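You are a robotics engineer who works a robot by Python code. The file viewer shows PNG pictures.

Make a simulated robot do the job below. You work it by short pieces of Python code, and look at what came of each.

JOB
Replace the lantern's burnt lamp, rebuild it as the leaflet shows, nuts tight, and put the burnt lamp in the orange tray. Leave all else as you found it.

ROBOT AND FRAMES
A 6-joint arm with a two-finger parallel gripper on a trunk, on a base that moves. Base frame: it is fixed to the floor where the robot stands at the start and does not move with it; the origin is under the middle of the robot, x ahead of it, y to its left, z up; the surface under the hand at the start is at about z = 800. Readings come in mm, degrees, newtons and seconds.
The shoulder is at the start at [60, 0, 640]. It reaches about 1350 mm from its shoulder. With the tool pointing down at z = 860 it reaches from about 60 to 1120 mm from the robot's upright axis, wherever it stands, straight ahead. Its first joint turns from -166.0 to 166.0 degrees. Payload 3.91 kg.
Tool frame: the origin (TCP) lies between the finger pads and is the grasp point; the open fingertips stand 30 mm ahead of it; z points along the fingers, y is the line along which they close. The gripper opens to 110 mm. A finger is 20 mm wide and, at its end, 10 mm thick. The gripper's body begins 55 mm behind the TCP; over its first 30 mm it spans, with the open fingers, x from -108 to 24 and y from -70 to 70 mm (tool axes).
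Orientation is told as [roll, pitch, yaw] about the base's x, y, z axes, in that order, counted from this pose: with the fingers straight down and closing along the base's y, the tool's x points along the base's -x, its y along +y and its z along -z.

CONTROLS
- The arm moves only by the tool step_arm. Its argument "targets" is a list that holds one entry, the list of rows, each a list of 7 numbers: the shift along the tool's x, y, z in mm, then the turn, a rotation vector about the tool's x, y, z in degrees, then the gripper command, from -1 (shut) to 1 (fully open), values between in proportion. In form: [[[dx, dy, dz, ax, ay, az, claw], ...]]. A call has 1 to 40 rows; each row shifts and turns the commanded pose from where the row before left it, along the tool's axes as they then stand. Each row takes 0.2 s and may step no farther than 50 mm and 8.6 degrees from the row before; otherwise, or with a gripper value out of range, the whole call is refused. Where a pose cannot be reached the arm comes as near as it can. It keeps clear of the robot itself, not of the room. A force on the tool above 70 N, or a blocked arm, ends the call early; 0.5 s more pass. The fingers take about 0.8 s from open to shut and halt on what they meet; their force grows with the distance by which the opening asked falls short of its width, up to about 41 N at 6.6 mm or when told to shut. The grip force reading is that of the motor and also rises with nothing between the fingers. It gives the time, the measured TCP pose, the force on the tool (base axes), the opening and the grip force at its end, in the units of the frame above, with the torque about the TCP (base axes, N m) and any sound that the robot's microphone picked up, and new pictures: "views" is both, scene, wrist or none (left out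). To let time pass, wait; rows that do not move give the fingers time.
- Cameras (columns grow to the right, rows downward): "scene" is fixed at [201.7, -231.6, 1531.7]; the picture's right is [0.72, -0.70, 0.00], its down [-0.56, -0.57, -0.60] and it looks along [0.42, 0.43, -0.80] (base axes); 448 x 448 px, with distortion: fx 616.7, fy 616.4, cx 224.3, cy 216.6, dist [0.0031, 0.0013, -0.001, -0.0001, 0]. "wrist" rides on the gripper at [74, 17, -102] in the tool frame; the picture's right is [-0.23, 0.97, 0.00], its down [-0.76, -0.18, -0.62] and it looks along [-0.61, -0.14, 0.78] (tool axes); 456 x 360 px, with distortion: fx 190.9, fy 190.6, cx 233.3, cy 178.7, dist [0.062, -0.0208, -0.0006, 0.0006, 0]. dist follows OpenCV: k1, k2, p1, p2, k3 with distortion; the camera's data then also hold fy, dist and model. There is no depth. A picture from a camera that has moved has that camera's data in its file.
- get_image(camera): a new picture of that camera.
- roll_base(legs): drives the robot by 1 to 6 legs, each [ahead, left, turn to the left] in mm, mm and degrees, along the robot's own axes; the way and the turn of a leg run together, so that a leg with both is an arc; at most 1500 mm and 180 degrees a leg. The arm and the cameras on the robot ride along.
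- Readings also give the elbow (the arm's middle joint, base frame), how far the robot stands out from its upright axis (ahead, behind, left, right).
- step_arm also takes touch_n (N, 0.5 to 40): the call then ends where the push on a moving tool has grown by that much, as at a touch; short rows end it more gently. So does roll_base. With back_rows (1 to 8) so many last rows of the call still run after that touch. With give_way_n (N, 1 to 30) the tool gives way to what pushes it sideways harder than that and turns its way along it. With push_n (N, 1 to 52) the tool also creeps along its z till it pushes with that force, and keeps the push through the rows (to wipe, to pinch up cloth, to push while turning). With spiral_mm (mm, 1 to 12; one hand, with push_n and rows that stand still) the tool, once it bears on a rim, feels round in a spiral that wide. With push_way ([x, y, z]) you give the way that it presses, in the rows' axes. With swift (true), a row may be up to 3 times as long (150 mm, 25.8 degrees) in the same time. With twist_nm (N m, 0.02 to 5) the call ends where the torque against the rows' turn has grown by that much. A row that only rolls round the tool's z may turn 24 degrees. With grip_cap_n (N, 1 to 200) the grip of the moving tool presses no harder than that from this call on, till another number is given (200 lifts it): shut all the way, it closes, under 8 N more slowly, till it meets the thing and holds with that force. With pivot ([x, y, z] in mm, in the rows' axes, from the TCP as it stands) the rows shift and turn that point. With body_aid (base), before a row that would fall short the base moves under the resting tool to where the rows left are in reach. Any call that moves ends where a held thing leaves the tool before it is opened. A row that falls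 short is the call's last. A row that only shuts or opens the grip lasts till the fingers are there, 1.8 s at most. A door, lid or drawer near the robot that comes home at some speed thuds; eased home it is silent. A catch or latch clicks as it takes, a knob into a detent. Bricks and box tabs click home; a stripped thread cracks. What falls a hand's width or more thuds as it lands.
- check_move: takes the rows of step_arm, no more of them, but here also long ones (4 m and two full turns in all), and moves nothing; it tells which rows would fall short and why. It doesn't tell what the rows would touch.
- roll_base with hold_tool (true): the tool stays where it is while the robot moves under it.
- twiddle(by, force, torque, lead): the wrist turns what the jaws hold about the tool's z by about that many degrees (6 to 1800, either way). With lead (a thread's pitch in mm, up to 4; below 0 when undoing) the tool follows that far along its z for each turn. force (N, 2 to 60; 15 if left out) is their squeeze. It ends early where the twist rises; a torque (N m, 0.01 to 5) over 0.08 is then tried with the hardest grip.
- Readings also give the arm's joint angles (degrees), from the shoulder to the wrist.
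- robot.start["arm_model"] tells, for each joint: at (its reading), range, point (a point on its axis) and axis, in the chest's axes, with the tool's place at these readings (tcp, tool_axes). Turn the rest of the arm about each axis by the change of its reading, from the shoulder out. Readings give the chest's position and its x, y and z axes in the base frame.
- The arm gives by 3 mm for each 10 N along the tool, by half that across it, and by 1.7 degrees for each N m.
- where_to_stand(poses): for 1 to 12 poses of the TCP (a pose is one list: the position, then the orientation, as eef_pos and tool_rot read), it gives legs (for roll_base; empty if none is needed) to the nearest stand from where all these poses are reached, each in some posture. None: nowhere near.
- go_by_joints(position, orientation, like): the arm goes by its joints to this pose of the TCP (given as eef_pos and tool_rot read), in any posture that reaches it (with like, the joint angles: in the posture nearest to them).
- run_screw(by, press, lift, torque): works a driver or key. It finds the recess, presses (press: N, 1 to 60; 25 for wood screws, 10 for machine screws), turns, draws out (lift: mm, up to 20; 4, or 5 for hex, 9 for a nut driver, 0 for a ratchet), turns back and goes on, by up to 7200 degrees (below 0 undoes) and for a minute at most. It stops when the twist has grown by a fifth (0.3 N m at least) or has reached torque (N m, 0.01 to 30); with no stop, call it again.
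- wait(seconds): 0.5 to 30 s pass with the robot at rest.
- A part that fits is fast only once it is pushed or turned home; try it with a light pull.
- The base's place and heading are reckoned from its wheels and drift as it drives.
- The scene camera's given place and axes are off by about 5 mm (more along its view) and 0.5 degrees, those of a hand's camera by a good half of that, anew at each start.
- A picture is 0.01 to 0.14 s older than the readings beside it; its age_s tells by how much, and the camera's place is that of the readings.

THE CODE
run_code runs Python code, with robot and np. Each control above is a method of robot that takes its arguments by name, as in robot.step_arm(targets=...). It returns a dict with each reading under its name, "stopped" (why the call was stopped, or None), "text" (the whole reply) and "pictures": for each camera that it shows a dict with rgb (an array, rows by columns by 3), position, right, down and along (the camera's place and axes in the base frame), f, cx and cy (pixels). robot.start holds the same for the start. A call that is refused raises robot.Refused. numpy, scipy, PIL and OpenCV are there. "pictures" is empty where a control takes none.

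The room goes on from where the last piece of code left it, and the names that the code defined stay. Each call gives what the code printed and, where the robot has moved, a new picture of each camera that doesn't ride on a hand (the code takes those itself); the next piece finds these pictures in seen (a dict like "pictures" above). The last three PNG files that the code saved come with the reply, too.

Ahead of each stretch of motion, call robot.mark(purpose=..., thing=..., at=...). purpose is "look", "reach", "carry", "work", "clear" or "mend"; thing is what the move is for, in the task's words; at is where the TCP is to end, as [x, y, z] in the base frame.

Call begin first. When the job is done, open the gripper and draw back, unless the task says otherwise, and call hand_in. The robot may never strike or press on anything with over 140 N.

Request:
begin()

```text
The code runs in /workdir/runs/start0.
clock: 0.0
eef_pos: [517.2, 240.2, 1053.6]
tool_rot: [0.0, 0.0, -0.1]
contact_force: [-0.5, -0.7, 0.3]
torque: [0.02, 0.01, -0.02]
finger_gap: 110.0
gripper_force: 0.0
joint angles: [-27.8, -7.8, 0.0, 99.9, 0.0, 87.8, 27.7]
elbow: [29.3, -14.0, 1235.0]
robot x, y, heading: [-0.6, 1.1, -0.1]
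stands out: [630.0, 305.0, 310.0, 305.0]
chest position: [61.6, 0.6, 639.6]
chest axes: [[1.0, 0.0, -0.0022], [0.0, 1.0, -0.0007], [0.0022, 0.0007, 1.0]]
at 0 s; pictures: scene
```

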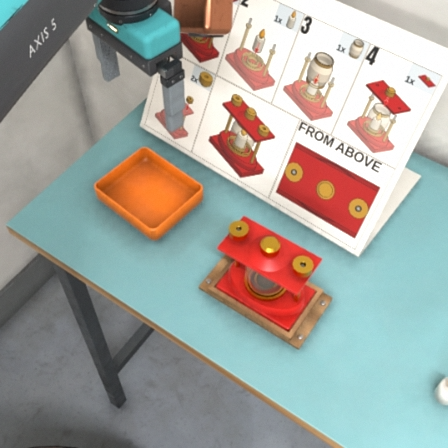

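```python
import cv2, json
from PIL import Image
print({k:(v if k not in('pictures',) else list(v.keys())) for k,v in robot.start.items()})
s=robot.get_image(camera='scene'); w=robot.get_image(camera='wrist')
print(s['text']); print(w['text'])
S0=s['pictures']['scene']; W0=w['pictures']['wrist']
for p in (S0,W0): print({k:v for k,v in p.items() if k!='rgb'})
def save(p,name,sc=2,box=None):
    im=Image.fromarray(np.asarray(p['rgb'] if isinstance(p,dict) else p).astype(np.uint8))
    if box: im=im.crop(box)
    im=im.resize((int(im.width*sc),int(im.height*sc)),Image.BICUBIC); im.save(name)
save(S0,'s.png',2.5); save(W0,'w.png',2.5)
```

```text
{'stopped': None, 'text': 'clock: 0.0\neef_pos: [517.2, 240.2, 1053.6]\ntool_rot: [0.0, 0.0, -0.1]\ncontact_force: [-0.5, -0.7, 0.3]\ntorque: [0.02, 0.01, -0.02]\nfinger_gap: 110.0\ngripper_force: 0.0\njoint angles: [-27.8, -7.8, 0.0, 99.9, 0.0, 87.8, 27.7]\nelbow: [29.3, -14.0, 1235.0]\nrobot x, y, heading: [-0.6, 1.1, -0.1]\nstands out: [630.0, 305.0, 310.0, 305.0]\nchest position: [61.6, 0.6, 639.6]\nchest axes: [[1.0, 0.0, -0.0022], [0.0, 1.0, -0.0007], [0.0022, 0.0007, 1.0]]', 'clock': 0.0, 'eef_pos': [517.2, 240.2, 1053.6], 'tool_rot': [0.0, 0.0, -0.1], 'contact_force': [-0.5, -0.7, 0.3], 'torque': [0.02, 0.01, -0.02], 'finger_gap': 110.0, 'gripper_force': 0.0, 'joint angles': [-27.8, -7.8, 0.0, 99.9, 0.0, 87.8, 27.7], 'elbow': [29.3, -14.0, 1235.0], 'robot x, y, heading': [-0.6, 1.1, -0.1], 'stands out': [630.0, 305.0, 310.0, 305.0], 'chest position': [61.6, 0.6, 639.6], 'chest axes': [[1.0, 0.0, -0.0022], [0.0, 1.0, -0.0007], [0.0022, 0.0007, 1.0]], 'pictures': ['scene', 'wrist'], 'arm_model': {'at': [-27.79, -7.82, 0.0, 99.92, -0.03, 87.76, 27.75], 'range': [[-164.0, 164.0], [-84.0, 118.0], [0.0, 0.0], [2.0, 147.0], [-164.0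, 164.0], [-115.0, 115.0], [-172.0, 172.0]], 'point': [[-1.1, -0.3, -149.3], [-1.4, -0.4, 0.7], [-23.2, -11.8, 176.8], [-33.5, -17.1, 594.2], [122.7, 65.3, 634.3], [451.7, 238.7, 621.5], [452.0, 238.8, 551.5]], 'axis': [[0.0022, 0.0007, -1.0], [-0.4662, 0.8847, -0.0004], [0.0, 0.0, 0.0], [-0.4662, 0.8847, -0.0004], [0.8841, 0.4659, -0.0344], [-0.4662, 0.8847, -0.001], [0.0046, 0.0013, -1.0]], 'slides': [False, False, False, False, False, False, False], 'tcp': [452.6, 238.9, 416.5], 'tool_axes': [[-1.0, -0.0008, -0.0046], [-0.0008, 1.0, 0.0013], [0.0046, 0.0013, -1.0]]}}
taken
taken
{'position': array([ 201.7, -231.6, 1531.7]), 'right': array([ 0.7178, -0.6963,  0.    ]), 'down': array([-0.556 , -0.5731, -0.602 ]), 'along': array([ 0.4192,  0.4321, -0.7985]), 'f': 616.7, 'cx': 224.3, 'cy': 216.6, 'fy': 616.4, 'dist': array([ 0.0031,  0.0013, -0.001 , -0.0001,  0.    ]), 'model': 'radial', 'age_s': 0.077}
{'position': array([ 444.1,  257. , 1156.4]), 'right': array([2.270e-01, 9.739e-01, 5.000e-04]), 'down': array([ 0.7619, -0.1779,  0.6228]), 'along': array([ 0.6066, -0.1411, -0.7824]), 'f': 190.9, 'cx': 233.3, 'cy': 178.7, 'fy': 190.6, 'dist': array([ 0.062 , -0.0208, -0.0006,  0.0006,  0.    ]), 'model': 'radial', 'age_s': 0.087}
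at 0 s; pictures: s.png, w.png
```

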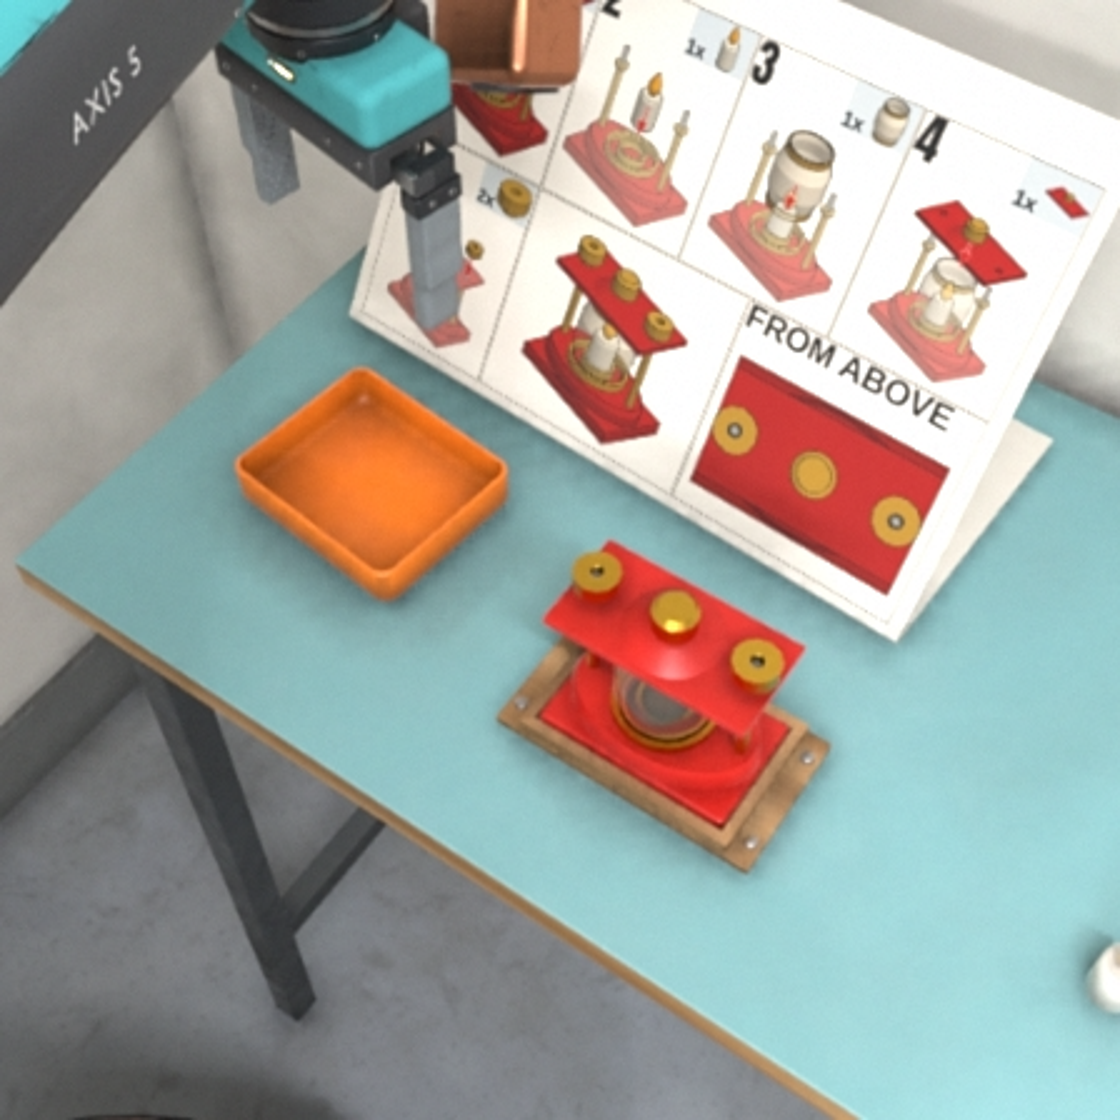

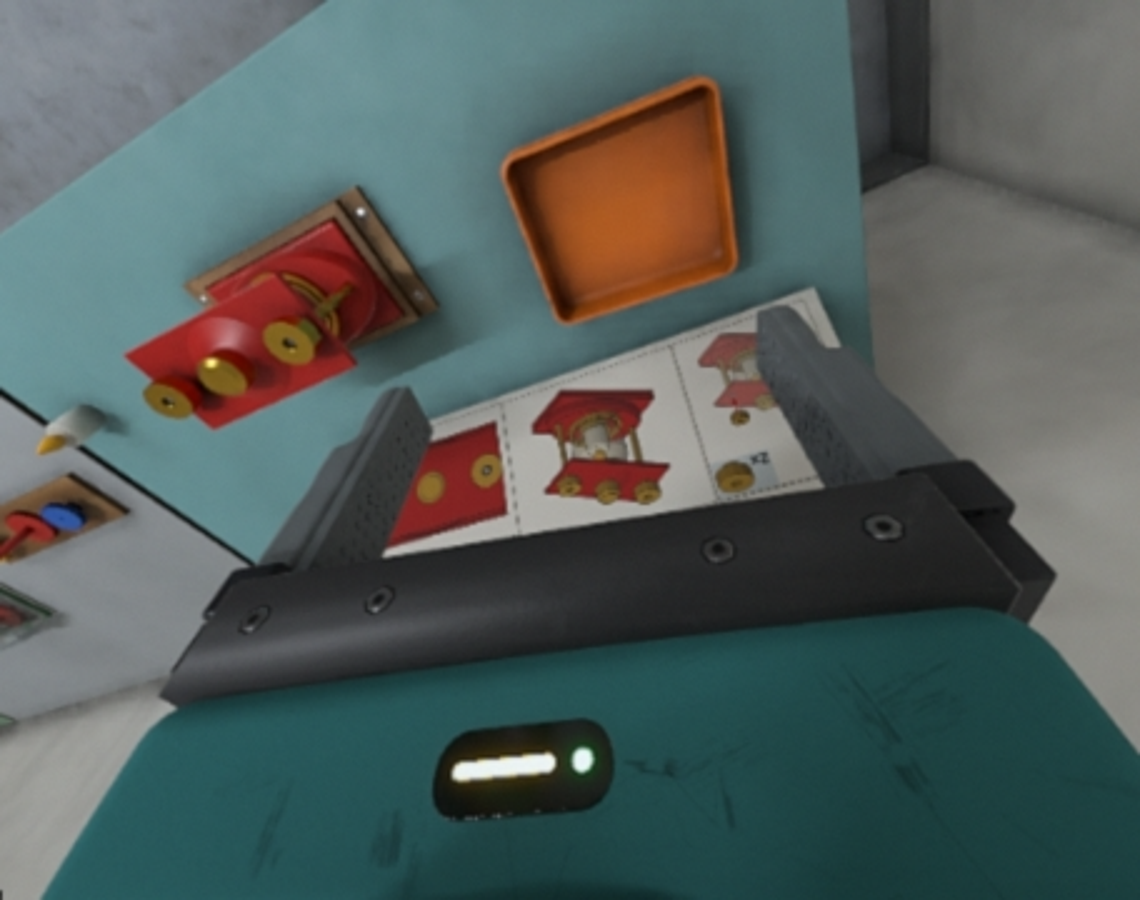

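```python
def avg(cam,n=8):
    ps=[robot.get_image(camera=cam)['pictures'][cam] for _ in range(n)]
    p=dict(ps[-1]); p['rgb']=np.mean([np.asarray(q['rgb'],float) for q in ps],0); return p
S0=avg('scene'); W0=avg('wrist')
save(S0,'a.png',4,(130,0,448,260)); save(S0,'b.png',7,(190,200,345,355)); save(W0,'c.png',6,(0,60,190,210))
```

```text
at 0 s; pictures: a.png, b.png, c.png
```

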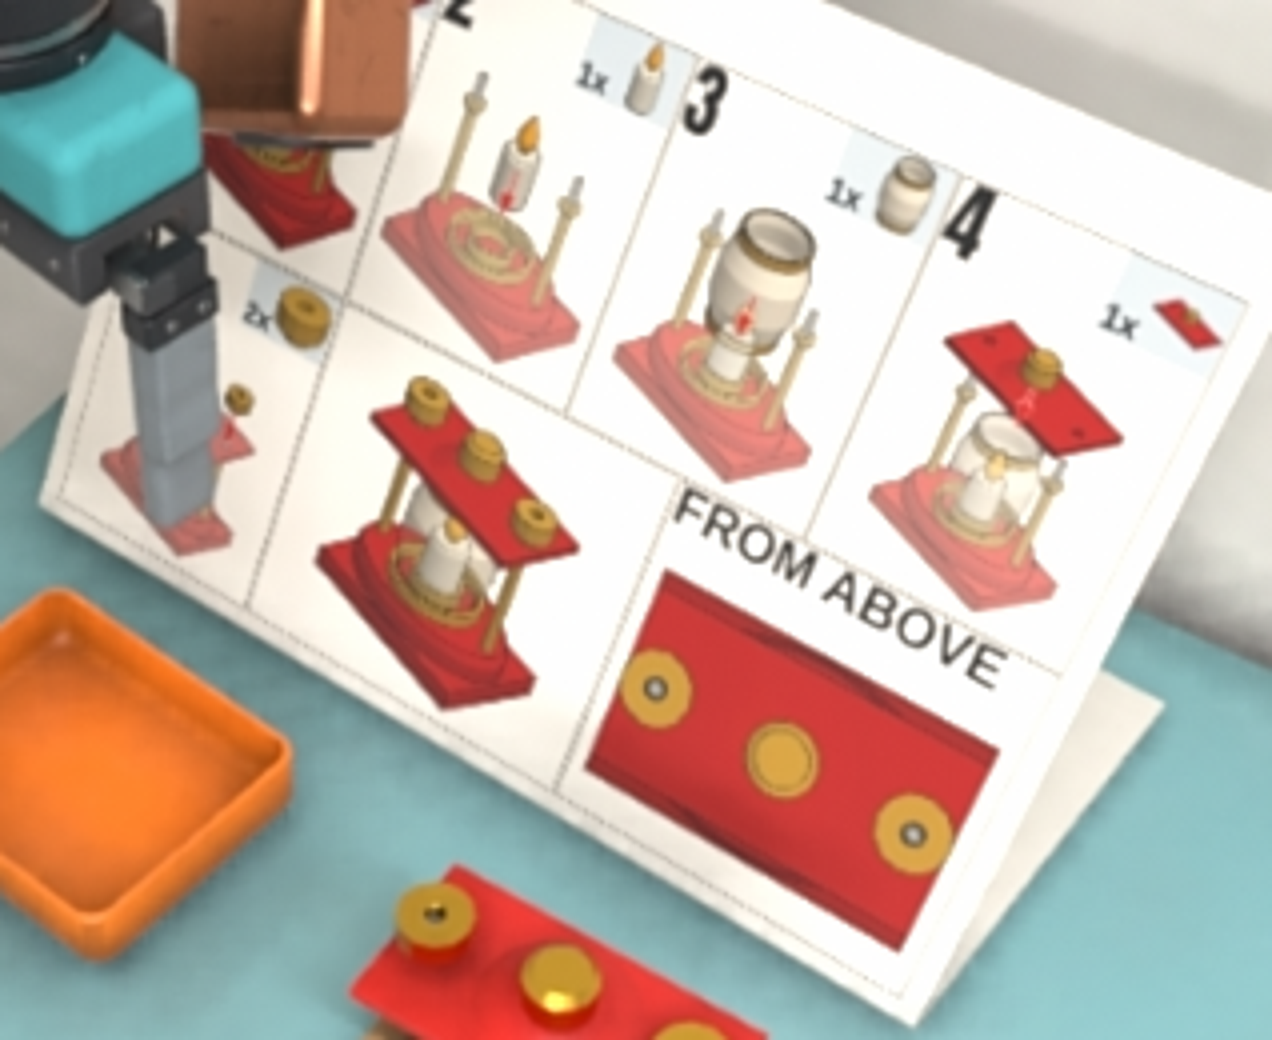

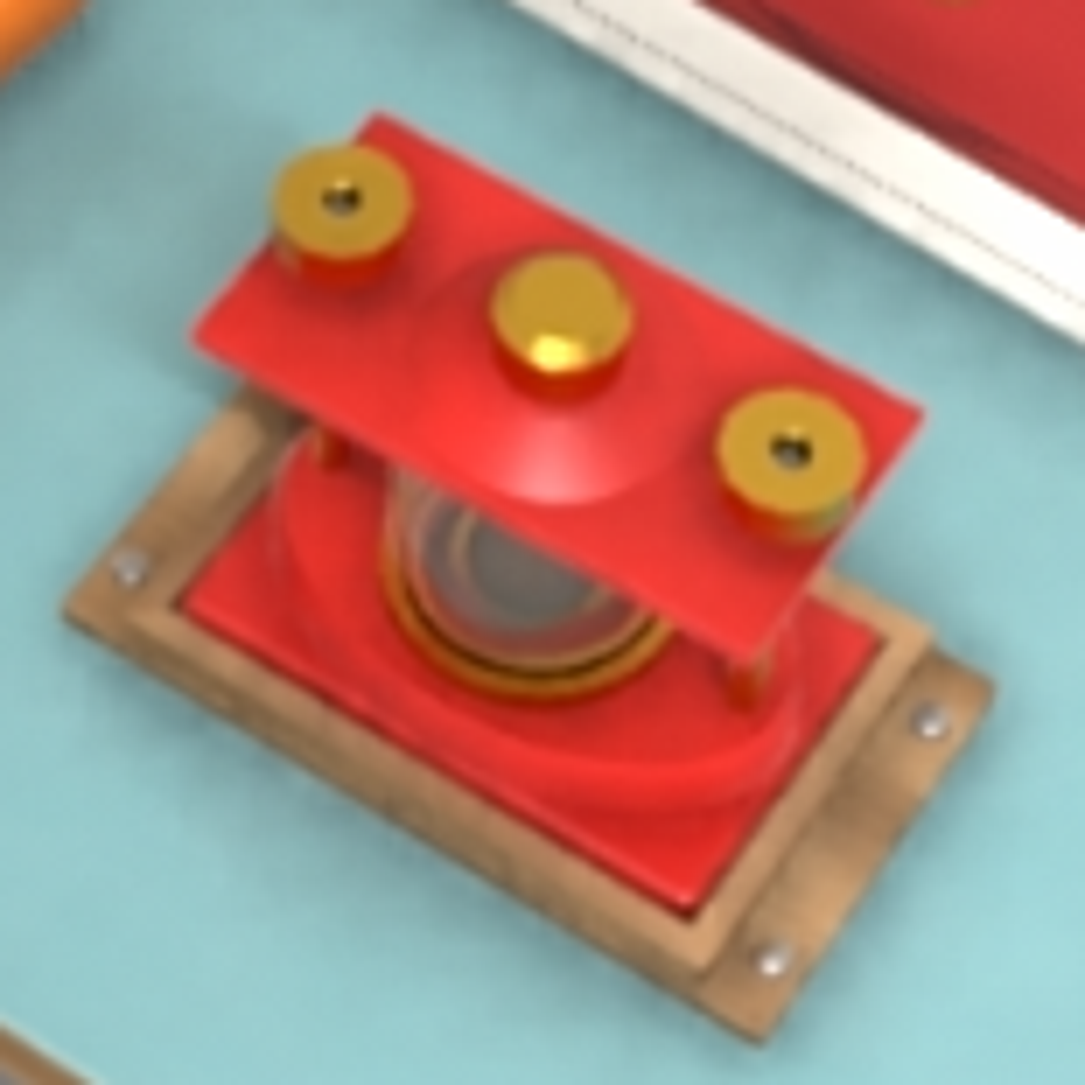

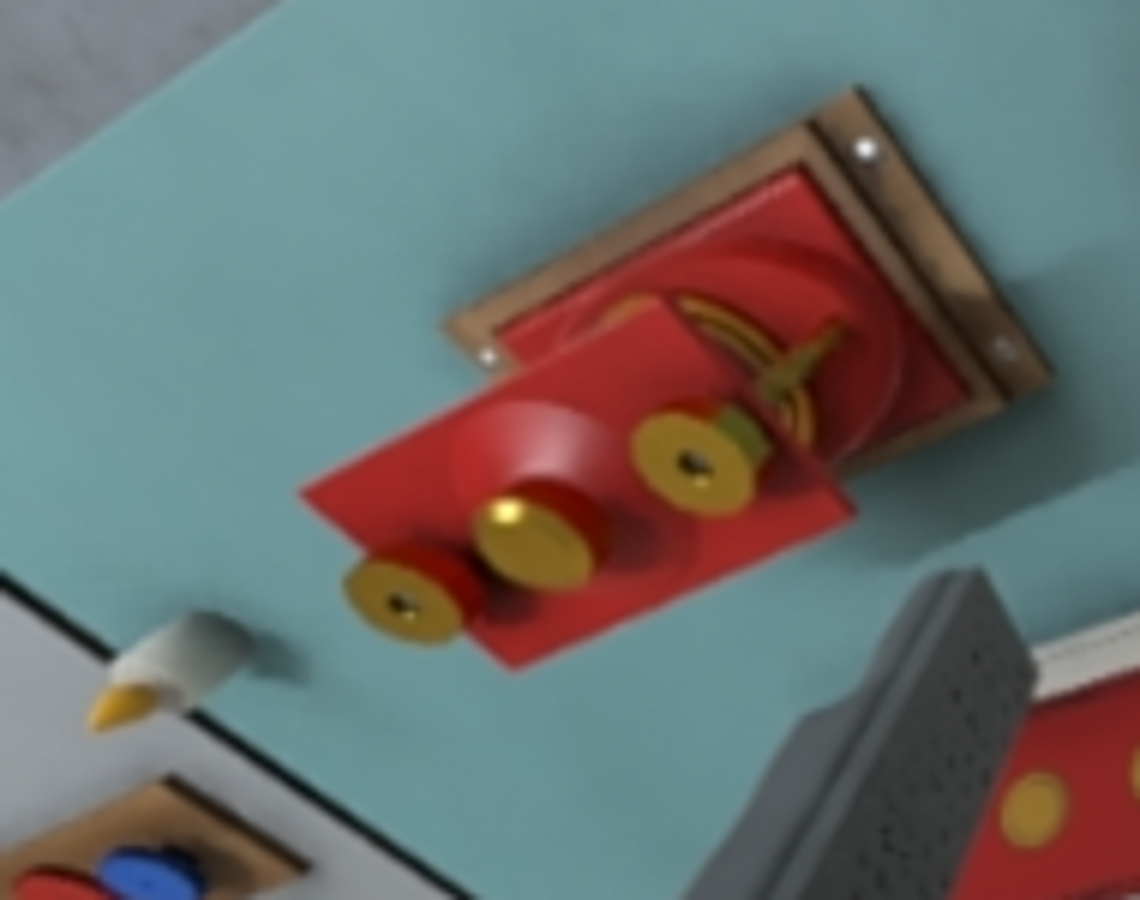

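```python
from scipy.spatial.transform import Rotation as Rot
def K(p): return np.array([[p['f'],0,p['cx']],[0,p.get('fy',p['f']),p['cy']],[0,0,1.]])
def Rc(p): return np.array([p['right'],p['down'],p['along']],float)
def ray(p,uv):
    n=cv2.undistortPoints(np.array([[uv]],float),K(p),np.array(p['dist'],float))[0,0]
    d=Rc(p).T@np.array([n[0],n[1],1.]); return np.array(p['position'],float),d/np.linalg.norm(d)
def proj(p,X):
    X=np.atleast_2d(np.array(X,float)); c=(X-np.array(p['position']))@Rc(p).T
    return cv2.projectPoints(c,np.zeros(3),np.zeros(3),K(p),np.array(p['dist'],float))[0][:,0]
def onz(p,uv,z):
    o,d=ray(p,uv); return o+d*(z-o[2])/d[2]
def tri(*obs):
    A=np.zeros((3,3));b=np.zeros(3);rs=[ray(p,uv) for p,uv in obs]
    for o,d in rs:
        M=np.eye(3)-np.outer(d,d);A+=M;b+=M@o
    X=np.linalg.solve(A,b)
    return X,[round(float(np.linalg.norm(np.cross(X-o,d))),1) for o,d in rs]
def px(U,V,sc,x0,y0): return (x0+(U+.5)/sc-.5,y0+(V+.5)/sc-.5)
np.set_printoptions(precision=1,suppress=True)
pairs={'nutL':((342,200),(693,463)),'nutR':((791,452),(404,602)),'knob':((561,313),(533,543)),
'pFL':((378,112),(857,512)),'pNL':((192,338),(660,295)),'pFR':((925,410),(515,670)),'pNR':((757,655),(300,492)),
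'sNL':((130,567),(866,149)),'sNR':((772,959),(488,357)),'wNL':((62,610),(857,88)),'wNR':((765,1043),(443,325)),'rNL':((182,603),(800,168)),'rNR':((690,910),(495,332))}
for k,(a,b) in pairs.items():
    print(k,*tri((S0,px(*a,7,190,200)),(W0,px(*b,6,0,60))))
for k,a,b in [('trayNL',(238,465),(712,78)),('trayFL',(360,370),(737,268)),('trayFR',(507,470),(563,322)),('trayNR',(385,580),(503,160)),('leafL',(352,315),(812,290))]:
    print(k,*tri((S0,px(*a,2.5,0,0)),(W0,px(*b,2.5,0,0))))
print('leafR',onz(S0,px(897,640,2.5,0,0),800))
print('lamp base',onz(W0,px(220,640,6,0,60),800),onz(S0,(446,393),800))
print('table',onz(S0,(8,225),800),onz(S0,(345,447),800))
save(S0,'a.png',10,(400,350,448,430))
```

```text
nutL [524.   76.  917.3] [0.3, 0.3]
nutR [542.1 -13.4 915.9] [0.2, 0.2]
knob [532.8  31.4 920.3] [0.0, 0.0]
pFL [550.6  93.7 900.6] [1.1, 1.1]
pNL [492.6  81.2 901.2] [0.0, 0.0]
pFR [573.4 -18.6 900.9] [0.4, 0.4]
pNR [516.3 -30.7 900.6] [0.1, 0.1]
sNL [488.1  96.3 809.7] [0.9, 0.9]
sNR [516.7 -45.5 807.2] [0.5, 0.5]
wNL [474.1 100.1 805.7] [0.4, 0.4]
wNR [505.7 -54.7 803.1] [0.0, 0.0]
rNL [487.3  80.2 816.9] [0.5, 0.5]
rNR [509.1 -30.8 816. ] [0.8, 0.8]
trayNL [469.3 319.4 834.9] [1.4, 1.4]
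trayFL [572.5 331.8 830. ] [1.0, 1.0]
trayFR [583.  209.2 829.2] [1.5, 1.5]
trayNR [479.8 199.7 827.8] [1.9, 1.9]
leafL [608.7 387.2 812.7] [1.7, 1.7]
leafR [674.  -18.1 800. ]
lamp base [ 588.9 -219.   800. ] [ 592.1 -218.3  800. ]
table [346.7 374.5 800. ] [ 453.1 -173.4  800. ]
at 0 s; pictures: a.png
```

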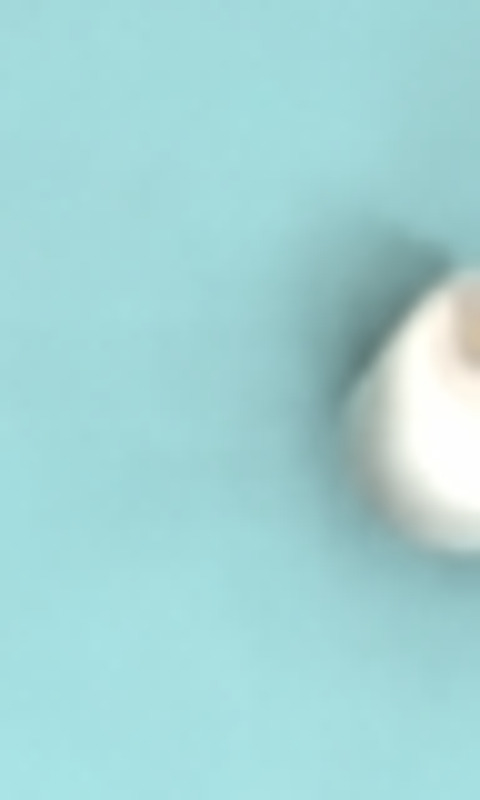

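```python
from PIL import ImageDraw
R0=np.diag([-1.,1,-1])
def Rt(rpy): return Rot.from_euler('xyz',rpy,degrees=True).as_matrix()@R0
def show(p,name,sc=4,box=None,pts=None,rot=False,lines=None):
    im=Image.fromarray(np.clip(np.asarray(p['rgb']),0,255).astype(np.uint8))
    if box is None: box=(0,0,im.width,im.height)
    im=im.crop(box); im=im.resize((int(im.width*sc),int(im.height*sc)),Image.BICUBIC)
    d=ImageDraw.Draw(im)
    f=lambda u,v:((u-box[0]+.5)*sc-.5,(v-box[1]+.5)*sc-.5)
    if pts is not None:
        for u,v in proj(p,pts):
            U,V=f(u,v); d.ellipse([U-1.5,V-1.5,U+1.5,V+1.5],fill=(0,255,0))
    if lines is not None:
        for L in lines:
            d.line([f(u,v) for u,v in proj(p,L)],fill=(0,255,0),width=1)
    if rot: im=im.rotate(180)
    im.save(name)
def circ(c,r,n=36): 
    t=np.linspace(0,2*np.pi,n+1); return np.array(c,float)+np.c_[r*np.cos(t),r*np.sin(t),0*t]
st=robot.start
P=np.array(st['eef_pos']);R=Rt(st['tool_rot'])
L=[[P+R@np.array(v) for v in [(-10,s*55,-20),(-10,s*55,30),(10,s*55,30),(10,s*55,-20),(10,s*55,30),(10,s*65,30),(10,s*65,10)]] for s in(1,-1)]
show(W0,'a.png',4.5,(90,100,420,260),lines=L)
print(R.T@(W0['position']-P), (Rc(W0)@R).round(4).tolist())
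show(S0,'b.png',7,(190,200,345,355),lines=[circ((524,76,917),12),circ((542.1,-13.4,916),12),circ((532.8,31.4,920.3),12),circ((532.8,31.4,901),25),circ((524,76,901),12),circ((532.8,31.4,825),30)])
# leaflet plane
for k,a,b in [('figbase',(603,440),(653,390)),('nutpic',(513,193),(735,480)),('fa',(735,429),(486,469)),('div',(480,378),(671,347)),('div2',(672,494),(502,405))]:
    print(k,*tri((S0,px(*a,2.5,0,0)),(W0,px(*b,2.5,0,0))))
```

```text
[  73.1   16.7 -102.8] [[-0.2253, 0.9743, -0.0005], [-0.7622, -0.1766, -0.6228], [-0.6068, -0.14, 0.7824]]
figbase [732.3 268.  695.2] [5.4, 5.4]
nutpic [682.6 307.1 918.1] [2.6, 2.6]
fa [680.1 119.8 860.5] [2.3, 2.3]
div [628.2 284.  816.5] [2.2, 2.2]
div2 [650.3 137.  813. ] [1.1, 1.1]
at 0 s; pictures: a.png, b.png
```

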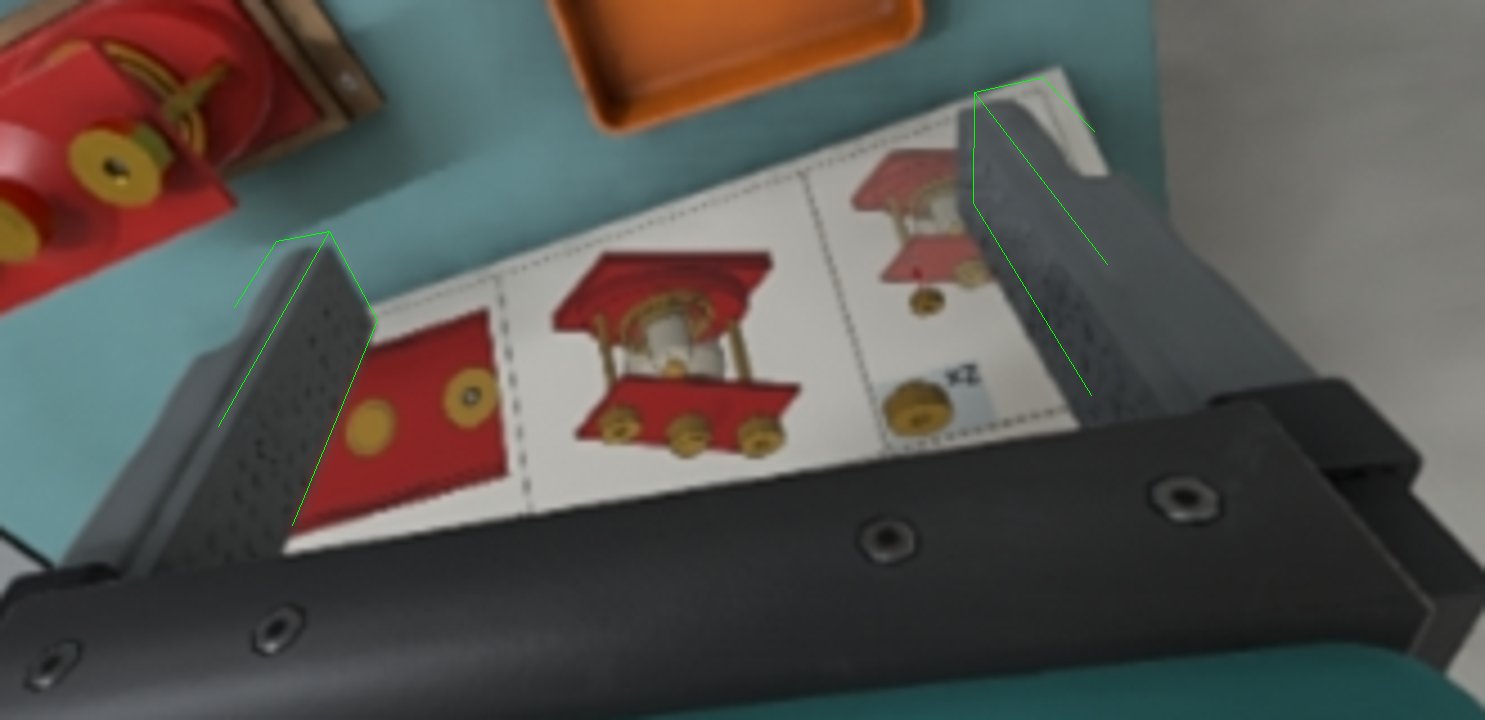

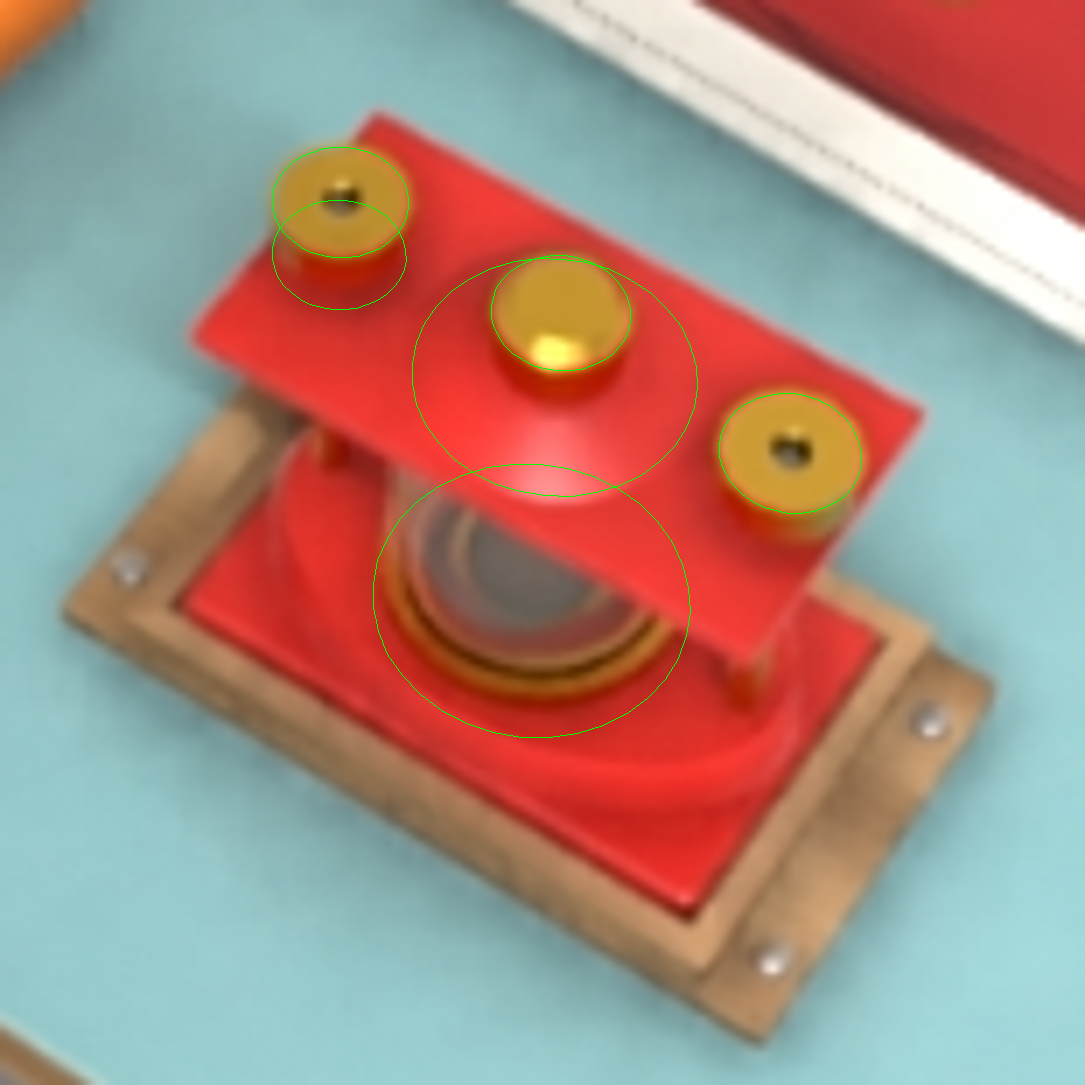

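```python
class C: pass
cur=C(); cur.p=np.array(st['eef_pos'],float); cur.R=Rt(st['tool_rot']); cur.g=110.; cur.r=st
def brief(r):
    print('t',r['clock'],'pos',r['eef_pos'],'rot',r['tool_rot'],'F',r['contact_force'],'T',r['torque'],'gap',r['finger_gap'],'gf',r['gripper_force'],'j6',r['joint angles'][-1],'stopped',r['stopped'])
    known=('clock','eef_pos','tool_rot','contact_force','torque','finger_gap','gripper_force','joint angles','elbow','robot x','stands out','chest')
    for l in r['text'].split('\n'):
        if not l.startswith(known): print('   >',l)
def sync(r):
    cur.p=np.array(r['eef_pos'],float); cur.R=Rt(r['tool_rot']); cur.r=r
def gc(g): return float(np.clip(g/55-1,-1,1))
def rows_from(poses):
    p,R=cur.p.copy(),cur.R.copy(); rows=[]
    for q,Q,g in poses:
        d=R.T@(q-p); a=Rot.from_matrix(R.T@Q).as_rotvec(degrees=True)
        rows.append([*map(float,d),*map(float,a),gc(g)]); p,R=q,Q
    return rows
def run(poses,**kw):
    rows=rows_from(poses)
    r=robot.step_arm(targets=[rows],**kw); cur.r=r
    cur.p,cur.R,cur.g=np.array(poses[-1][0],float),poses[-1][1],poses[-1][2]
    if r['stopped']: sync(r)
    brief(r); return r
def yaw_of(R): return Rot.from_matrix(R@R0).as_euler('xyz',degrees=True)[2]
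def plan(pts,yaw=None,g=None,v=40,acc=14,blend=30,tw=(0,1),gw=(0,1),w=8.0,vend=None):
    """smooth path through pts (corners rounded); yaw and grip change over path fractions tw, gw"""
    P=[cur.p]+[np.array(q,float) for q in pts]; path=[P[0]]
    for i in range(1,len(P)-1):
        a,b,c=P[i-1],P[i],P[i+1]; la,lc=np.linalg.norm(b-a),np.linalg.norm(c-b)
        bl=blend[i-1] if hasattr(blend,'__len__') else blend
        ra=min(bl,la*(1 if i==1 else .5)); rc=min(bl,lc*(1 if i==len(P)-2 else .5))
        s=b+(a-b)/la*ra; e=b+(c-b)/lc*rc
        for t in np.linspace(0,1,15): path.append((1-t)**2*s+2*t*(1-t)*b+t*t*e)
    path.append(P[-1]); path=np.array(path)
    s=np.r_[0,np.cumsum(np.linalg.norm(np.diff(path,axis=0),axis=1))]; Lp=s[-1]
    R1=cur.R if yaw is None else Rt([0,0,yaw])
    rv=Rot.from_matrix(R1@cur.R.T).as_rotvec(); ang=np.degrees(np.linalg.norm(rv))
    g1=cur.g if g is None else g
    if ang>0.5: v=min(v,w*Lp*(tw[1]-tw[0])/ang)
    n=1
    while True:
        k=np.arange(n); sp=np.minimum(v,np.minimum((k+.6)*acc,(n-k-.4)*(vend or acc)))
        if sp.sum()>=Lp: break
        n+=1
    ss=np.cumsum(sp)/sp.sum(); out=[]
    for u in ss:
        q=np.array([np.interp(u*Lp,s,path[:,j]) for j in range(3)])
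        a=np.clip((u-tw[0])/(tw[1]-tw[0]),0,1); b=np.clip((u-gw[0])/(gw[1]-gw[0]),0,1)
        out.append((q,Rot.from_rotvec(rv*a).as_matrix()@cur.R,cur.g+(g1-cur.g)*b))
    return out
def hold(n=1,g=None,at=None):
    q,Q,g0=at if at else (cur.p,cur.R,cur.g)
    return [(q,Q,g0 if g is None else g)]*n
YAW=11.4
robot.mark(purpose='reach',thing='left nut',at=[524,76,936])
r=run(plan([(524,76,1000),(524,76,962)],yaw=YAW,g=40,blend=35))
W1=avg('wrist');S1=avg('scene');W1['r']=r
show(W1,'a.png',2.5); show(S1,'b.png',2.5)
```

```text
t 3.0 pos [523.6, 74.2, 961.1] rot [0.2, 0.0, 11.7] F [-1.0, 0.0, -0.8] T [0.0, -0.01, 0.0] gap 39.3 gf 0.2 j6 -2.7 stopped None
   > joints allow a turn about the tool's z of: [170.0, -170.0]
at 3 s; pictures: scene, a.png, b.png
```

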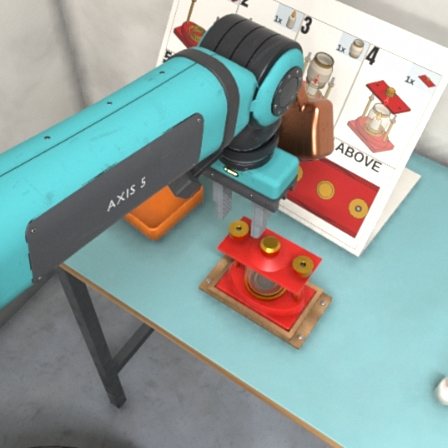

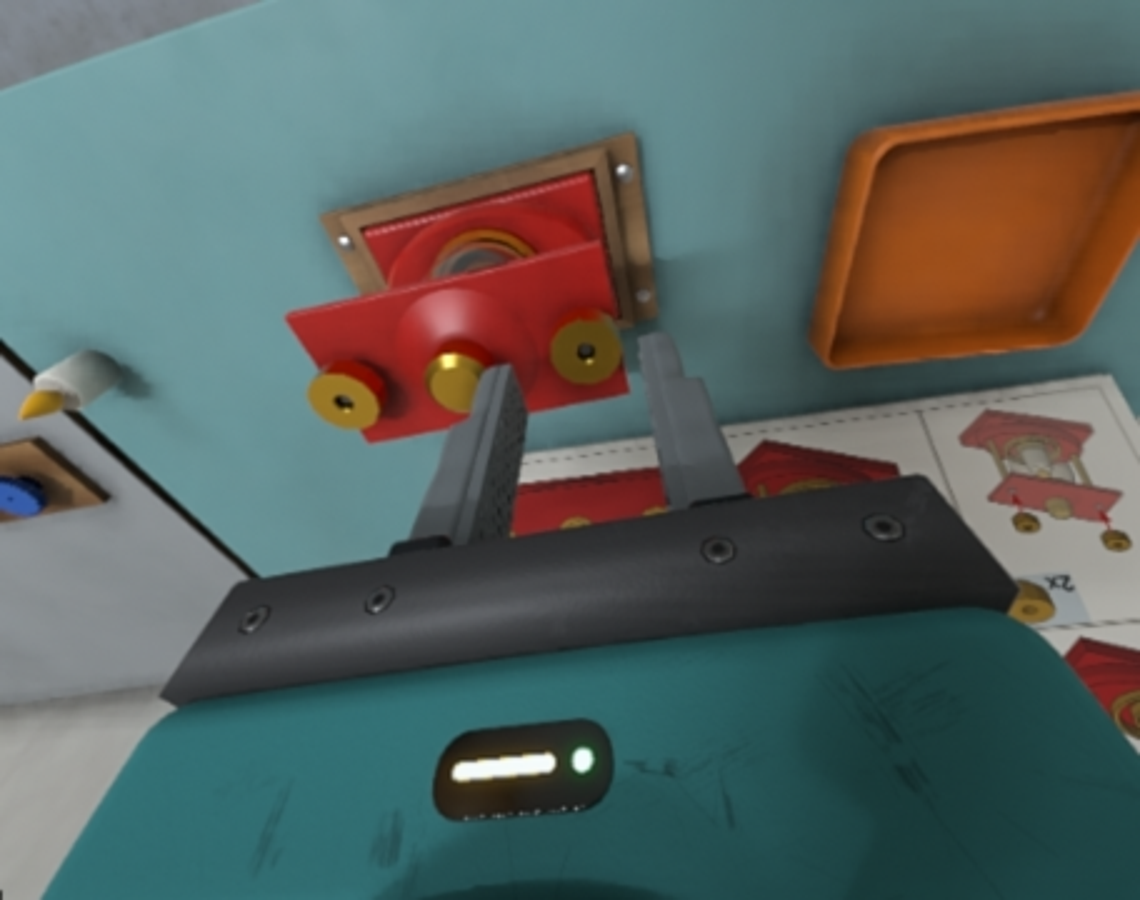

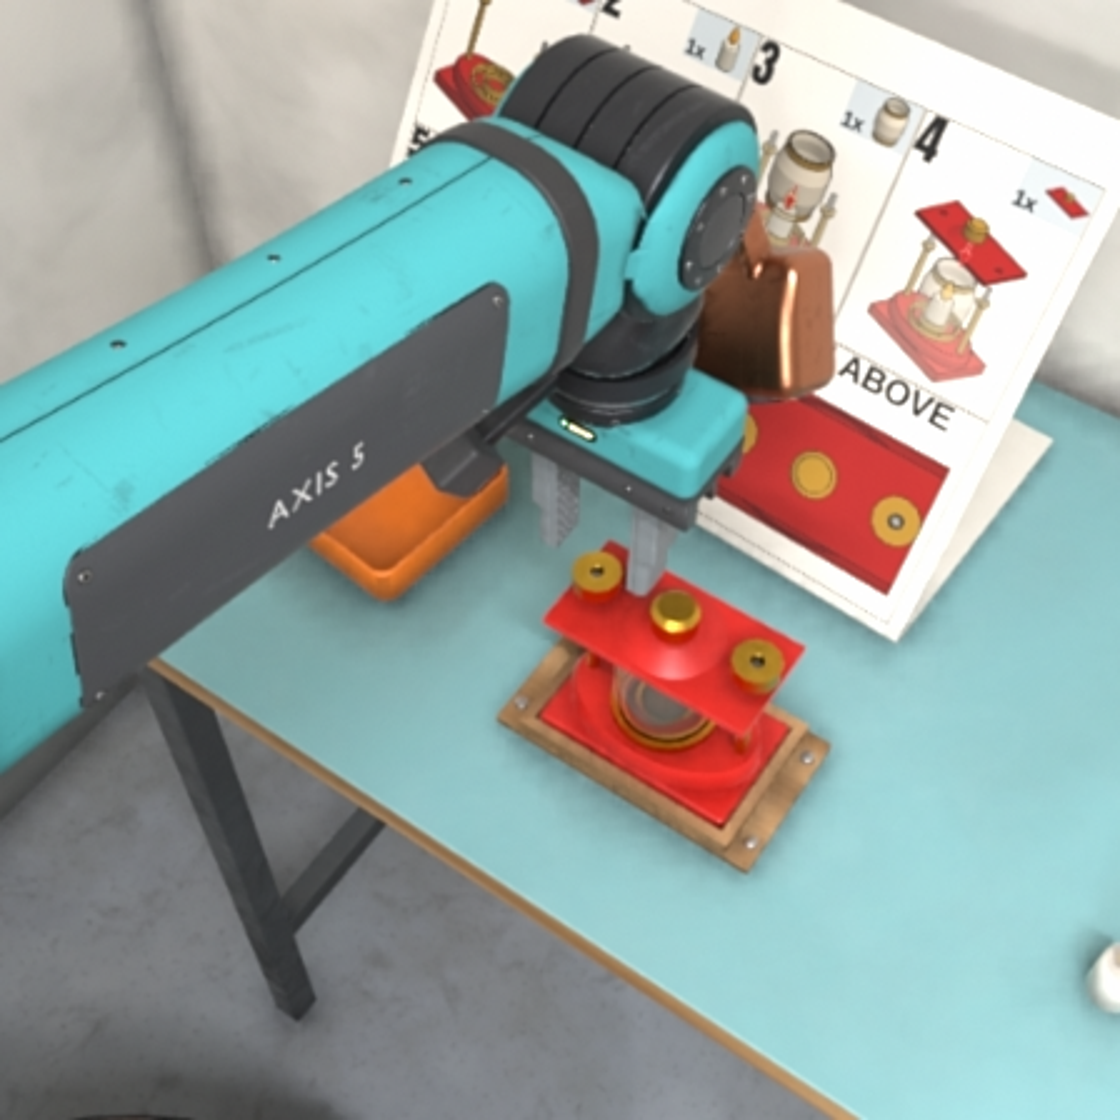

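```python
def campose(p,r):
    P=np.array(r['eef_pos']);R=Rt(r['tool_rot']); return R.T@(p['position']-P),(Rc(p)@R)
a,b=campose(W1,r); print(a,b.round(4).tolist()); print(r['text'])
def fingers(r,P=None,R=None):
    P=np.array(r['eef_pos']) if P is None else P;R=Rt(r['tool_rot']) if R is None else R;h=r['finger_gap']/2
    return [[P+R@np.array(v) for v in [(-10,s*h,-20),(-10,s*h,30),(10,s*h,30),(10,s*h,-20),(10,s*h,30),(10,s*(h+10),30),(10,s*(h+10),10)]] for s in(1,-1)]
show(W1,'a.png',7,(105,45,305,225))
show(S1,'b.png',12,(200,175,290,265),lines=fingers(r))
show(W1,'c.png',10,(160,110,305,225),lines=fingers(r)+[circ((524,76,917),12),circ((532.8,31.4,920.3),12)])
```

```text
[  72.8   17.7 -103.3] [[-0.2284, 0.9736, 0.0009], [-0.7615, -0.1781, -0.6232], [-0.6065, -0.143, 0.782]]
clock: 3.0
eef_pos: [523.6, 74.2, 961.1]
tool_rot: [0.2, 0.0, 11.7]
contact_force: [-1.0, 0.0, -0.8]
torque: [0.0, -0.01, 0.0]
finger_gap: 39.3
gripper_force: 0.2
joint angles: [-9.0, -12.0, 0.0, 113.2, 0.2, 78.7, -2.7]
elbow: [-18.3, -9.7, 1226.7]
joints allow a turn about the tool's z of: [170.0, -170.0]
robot x, y, heading: [-0.6, 1.1, -0.1]
stands out: [644.0, 305.0, 305.0, 305.0]
chest position: [61.5, 0.3, 639.7]
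chest axes: [[1.0, 0.0, -0.002], [0.0, 1.0, -0.0002], [0.002, 0.0002, 1.0]]
at 3 s; pictures: a.png, b.png, c.png
```

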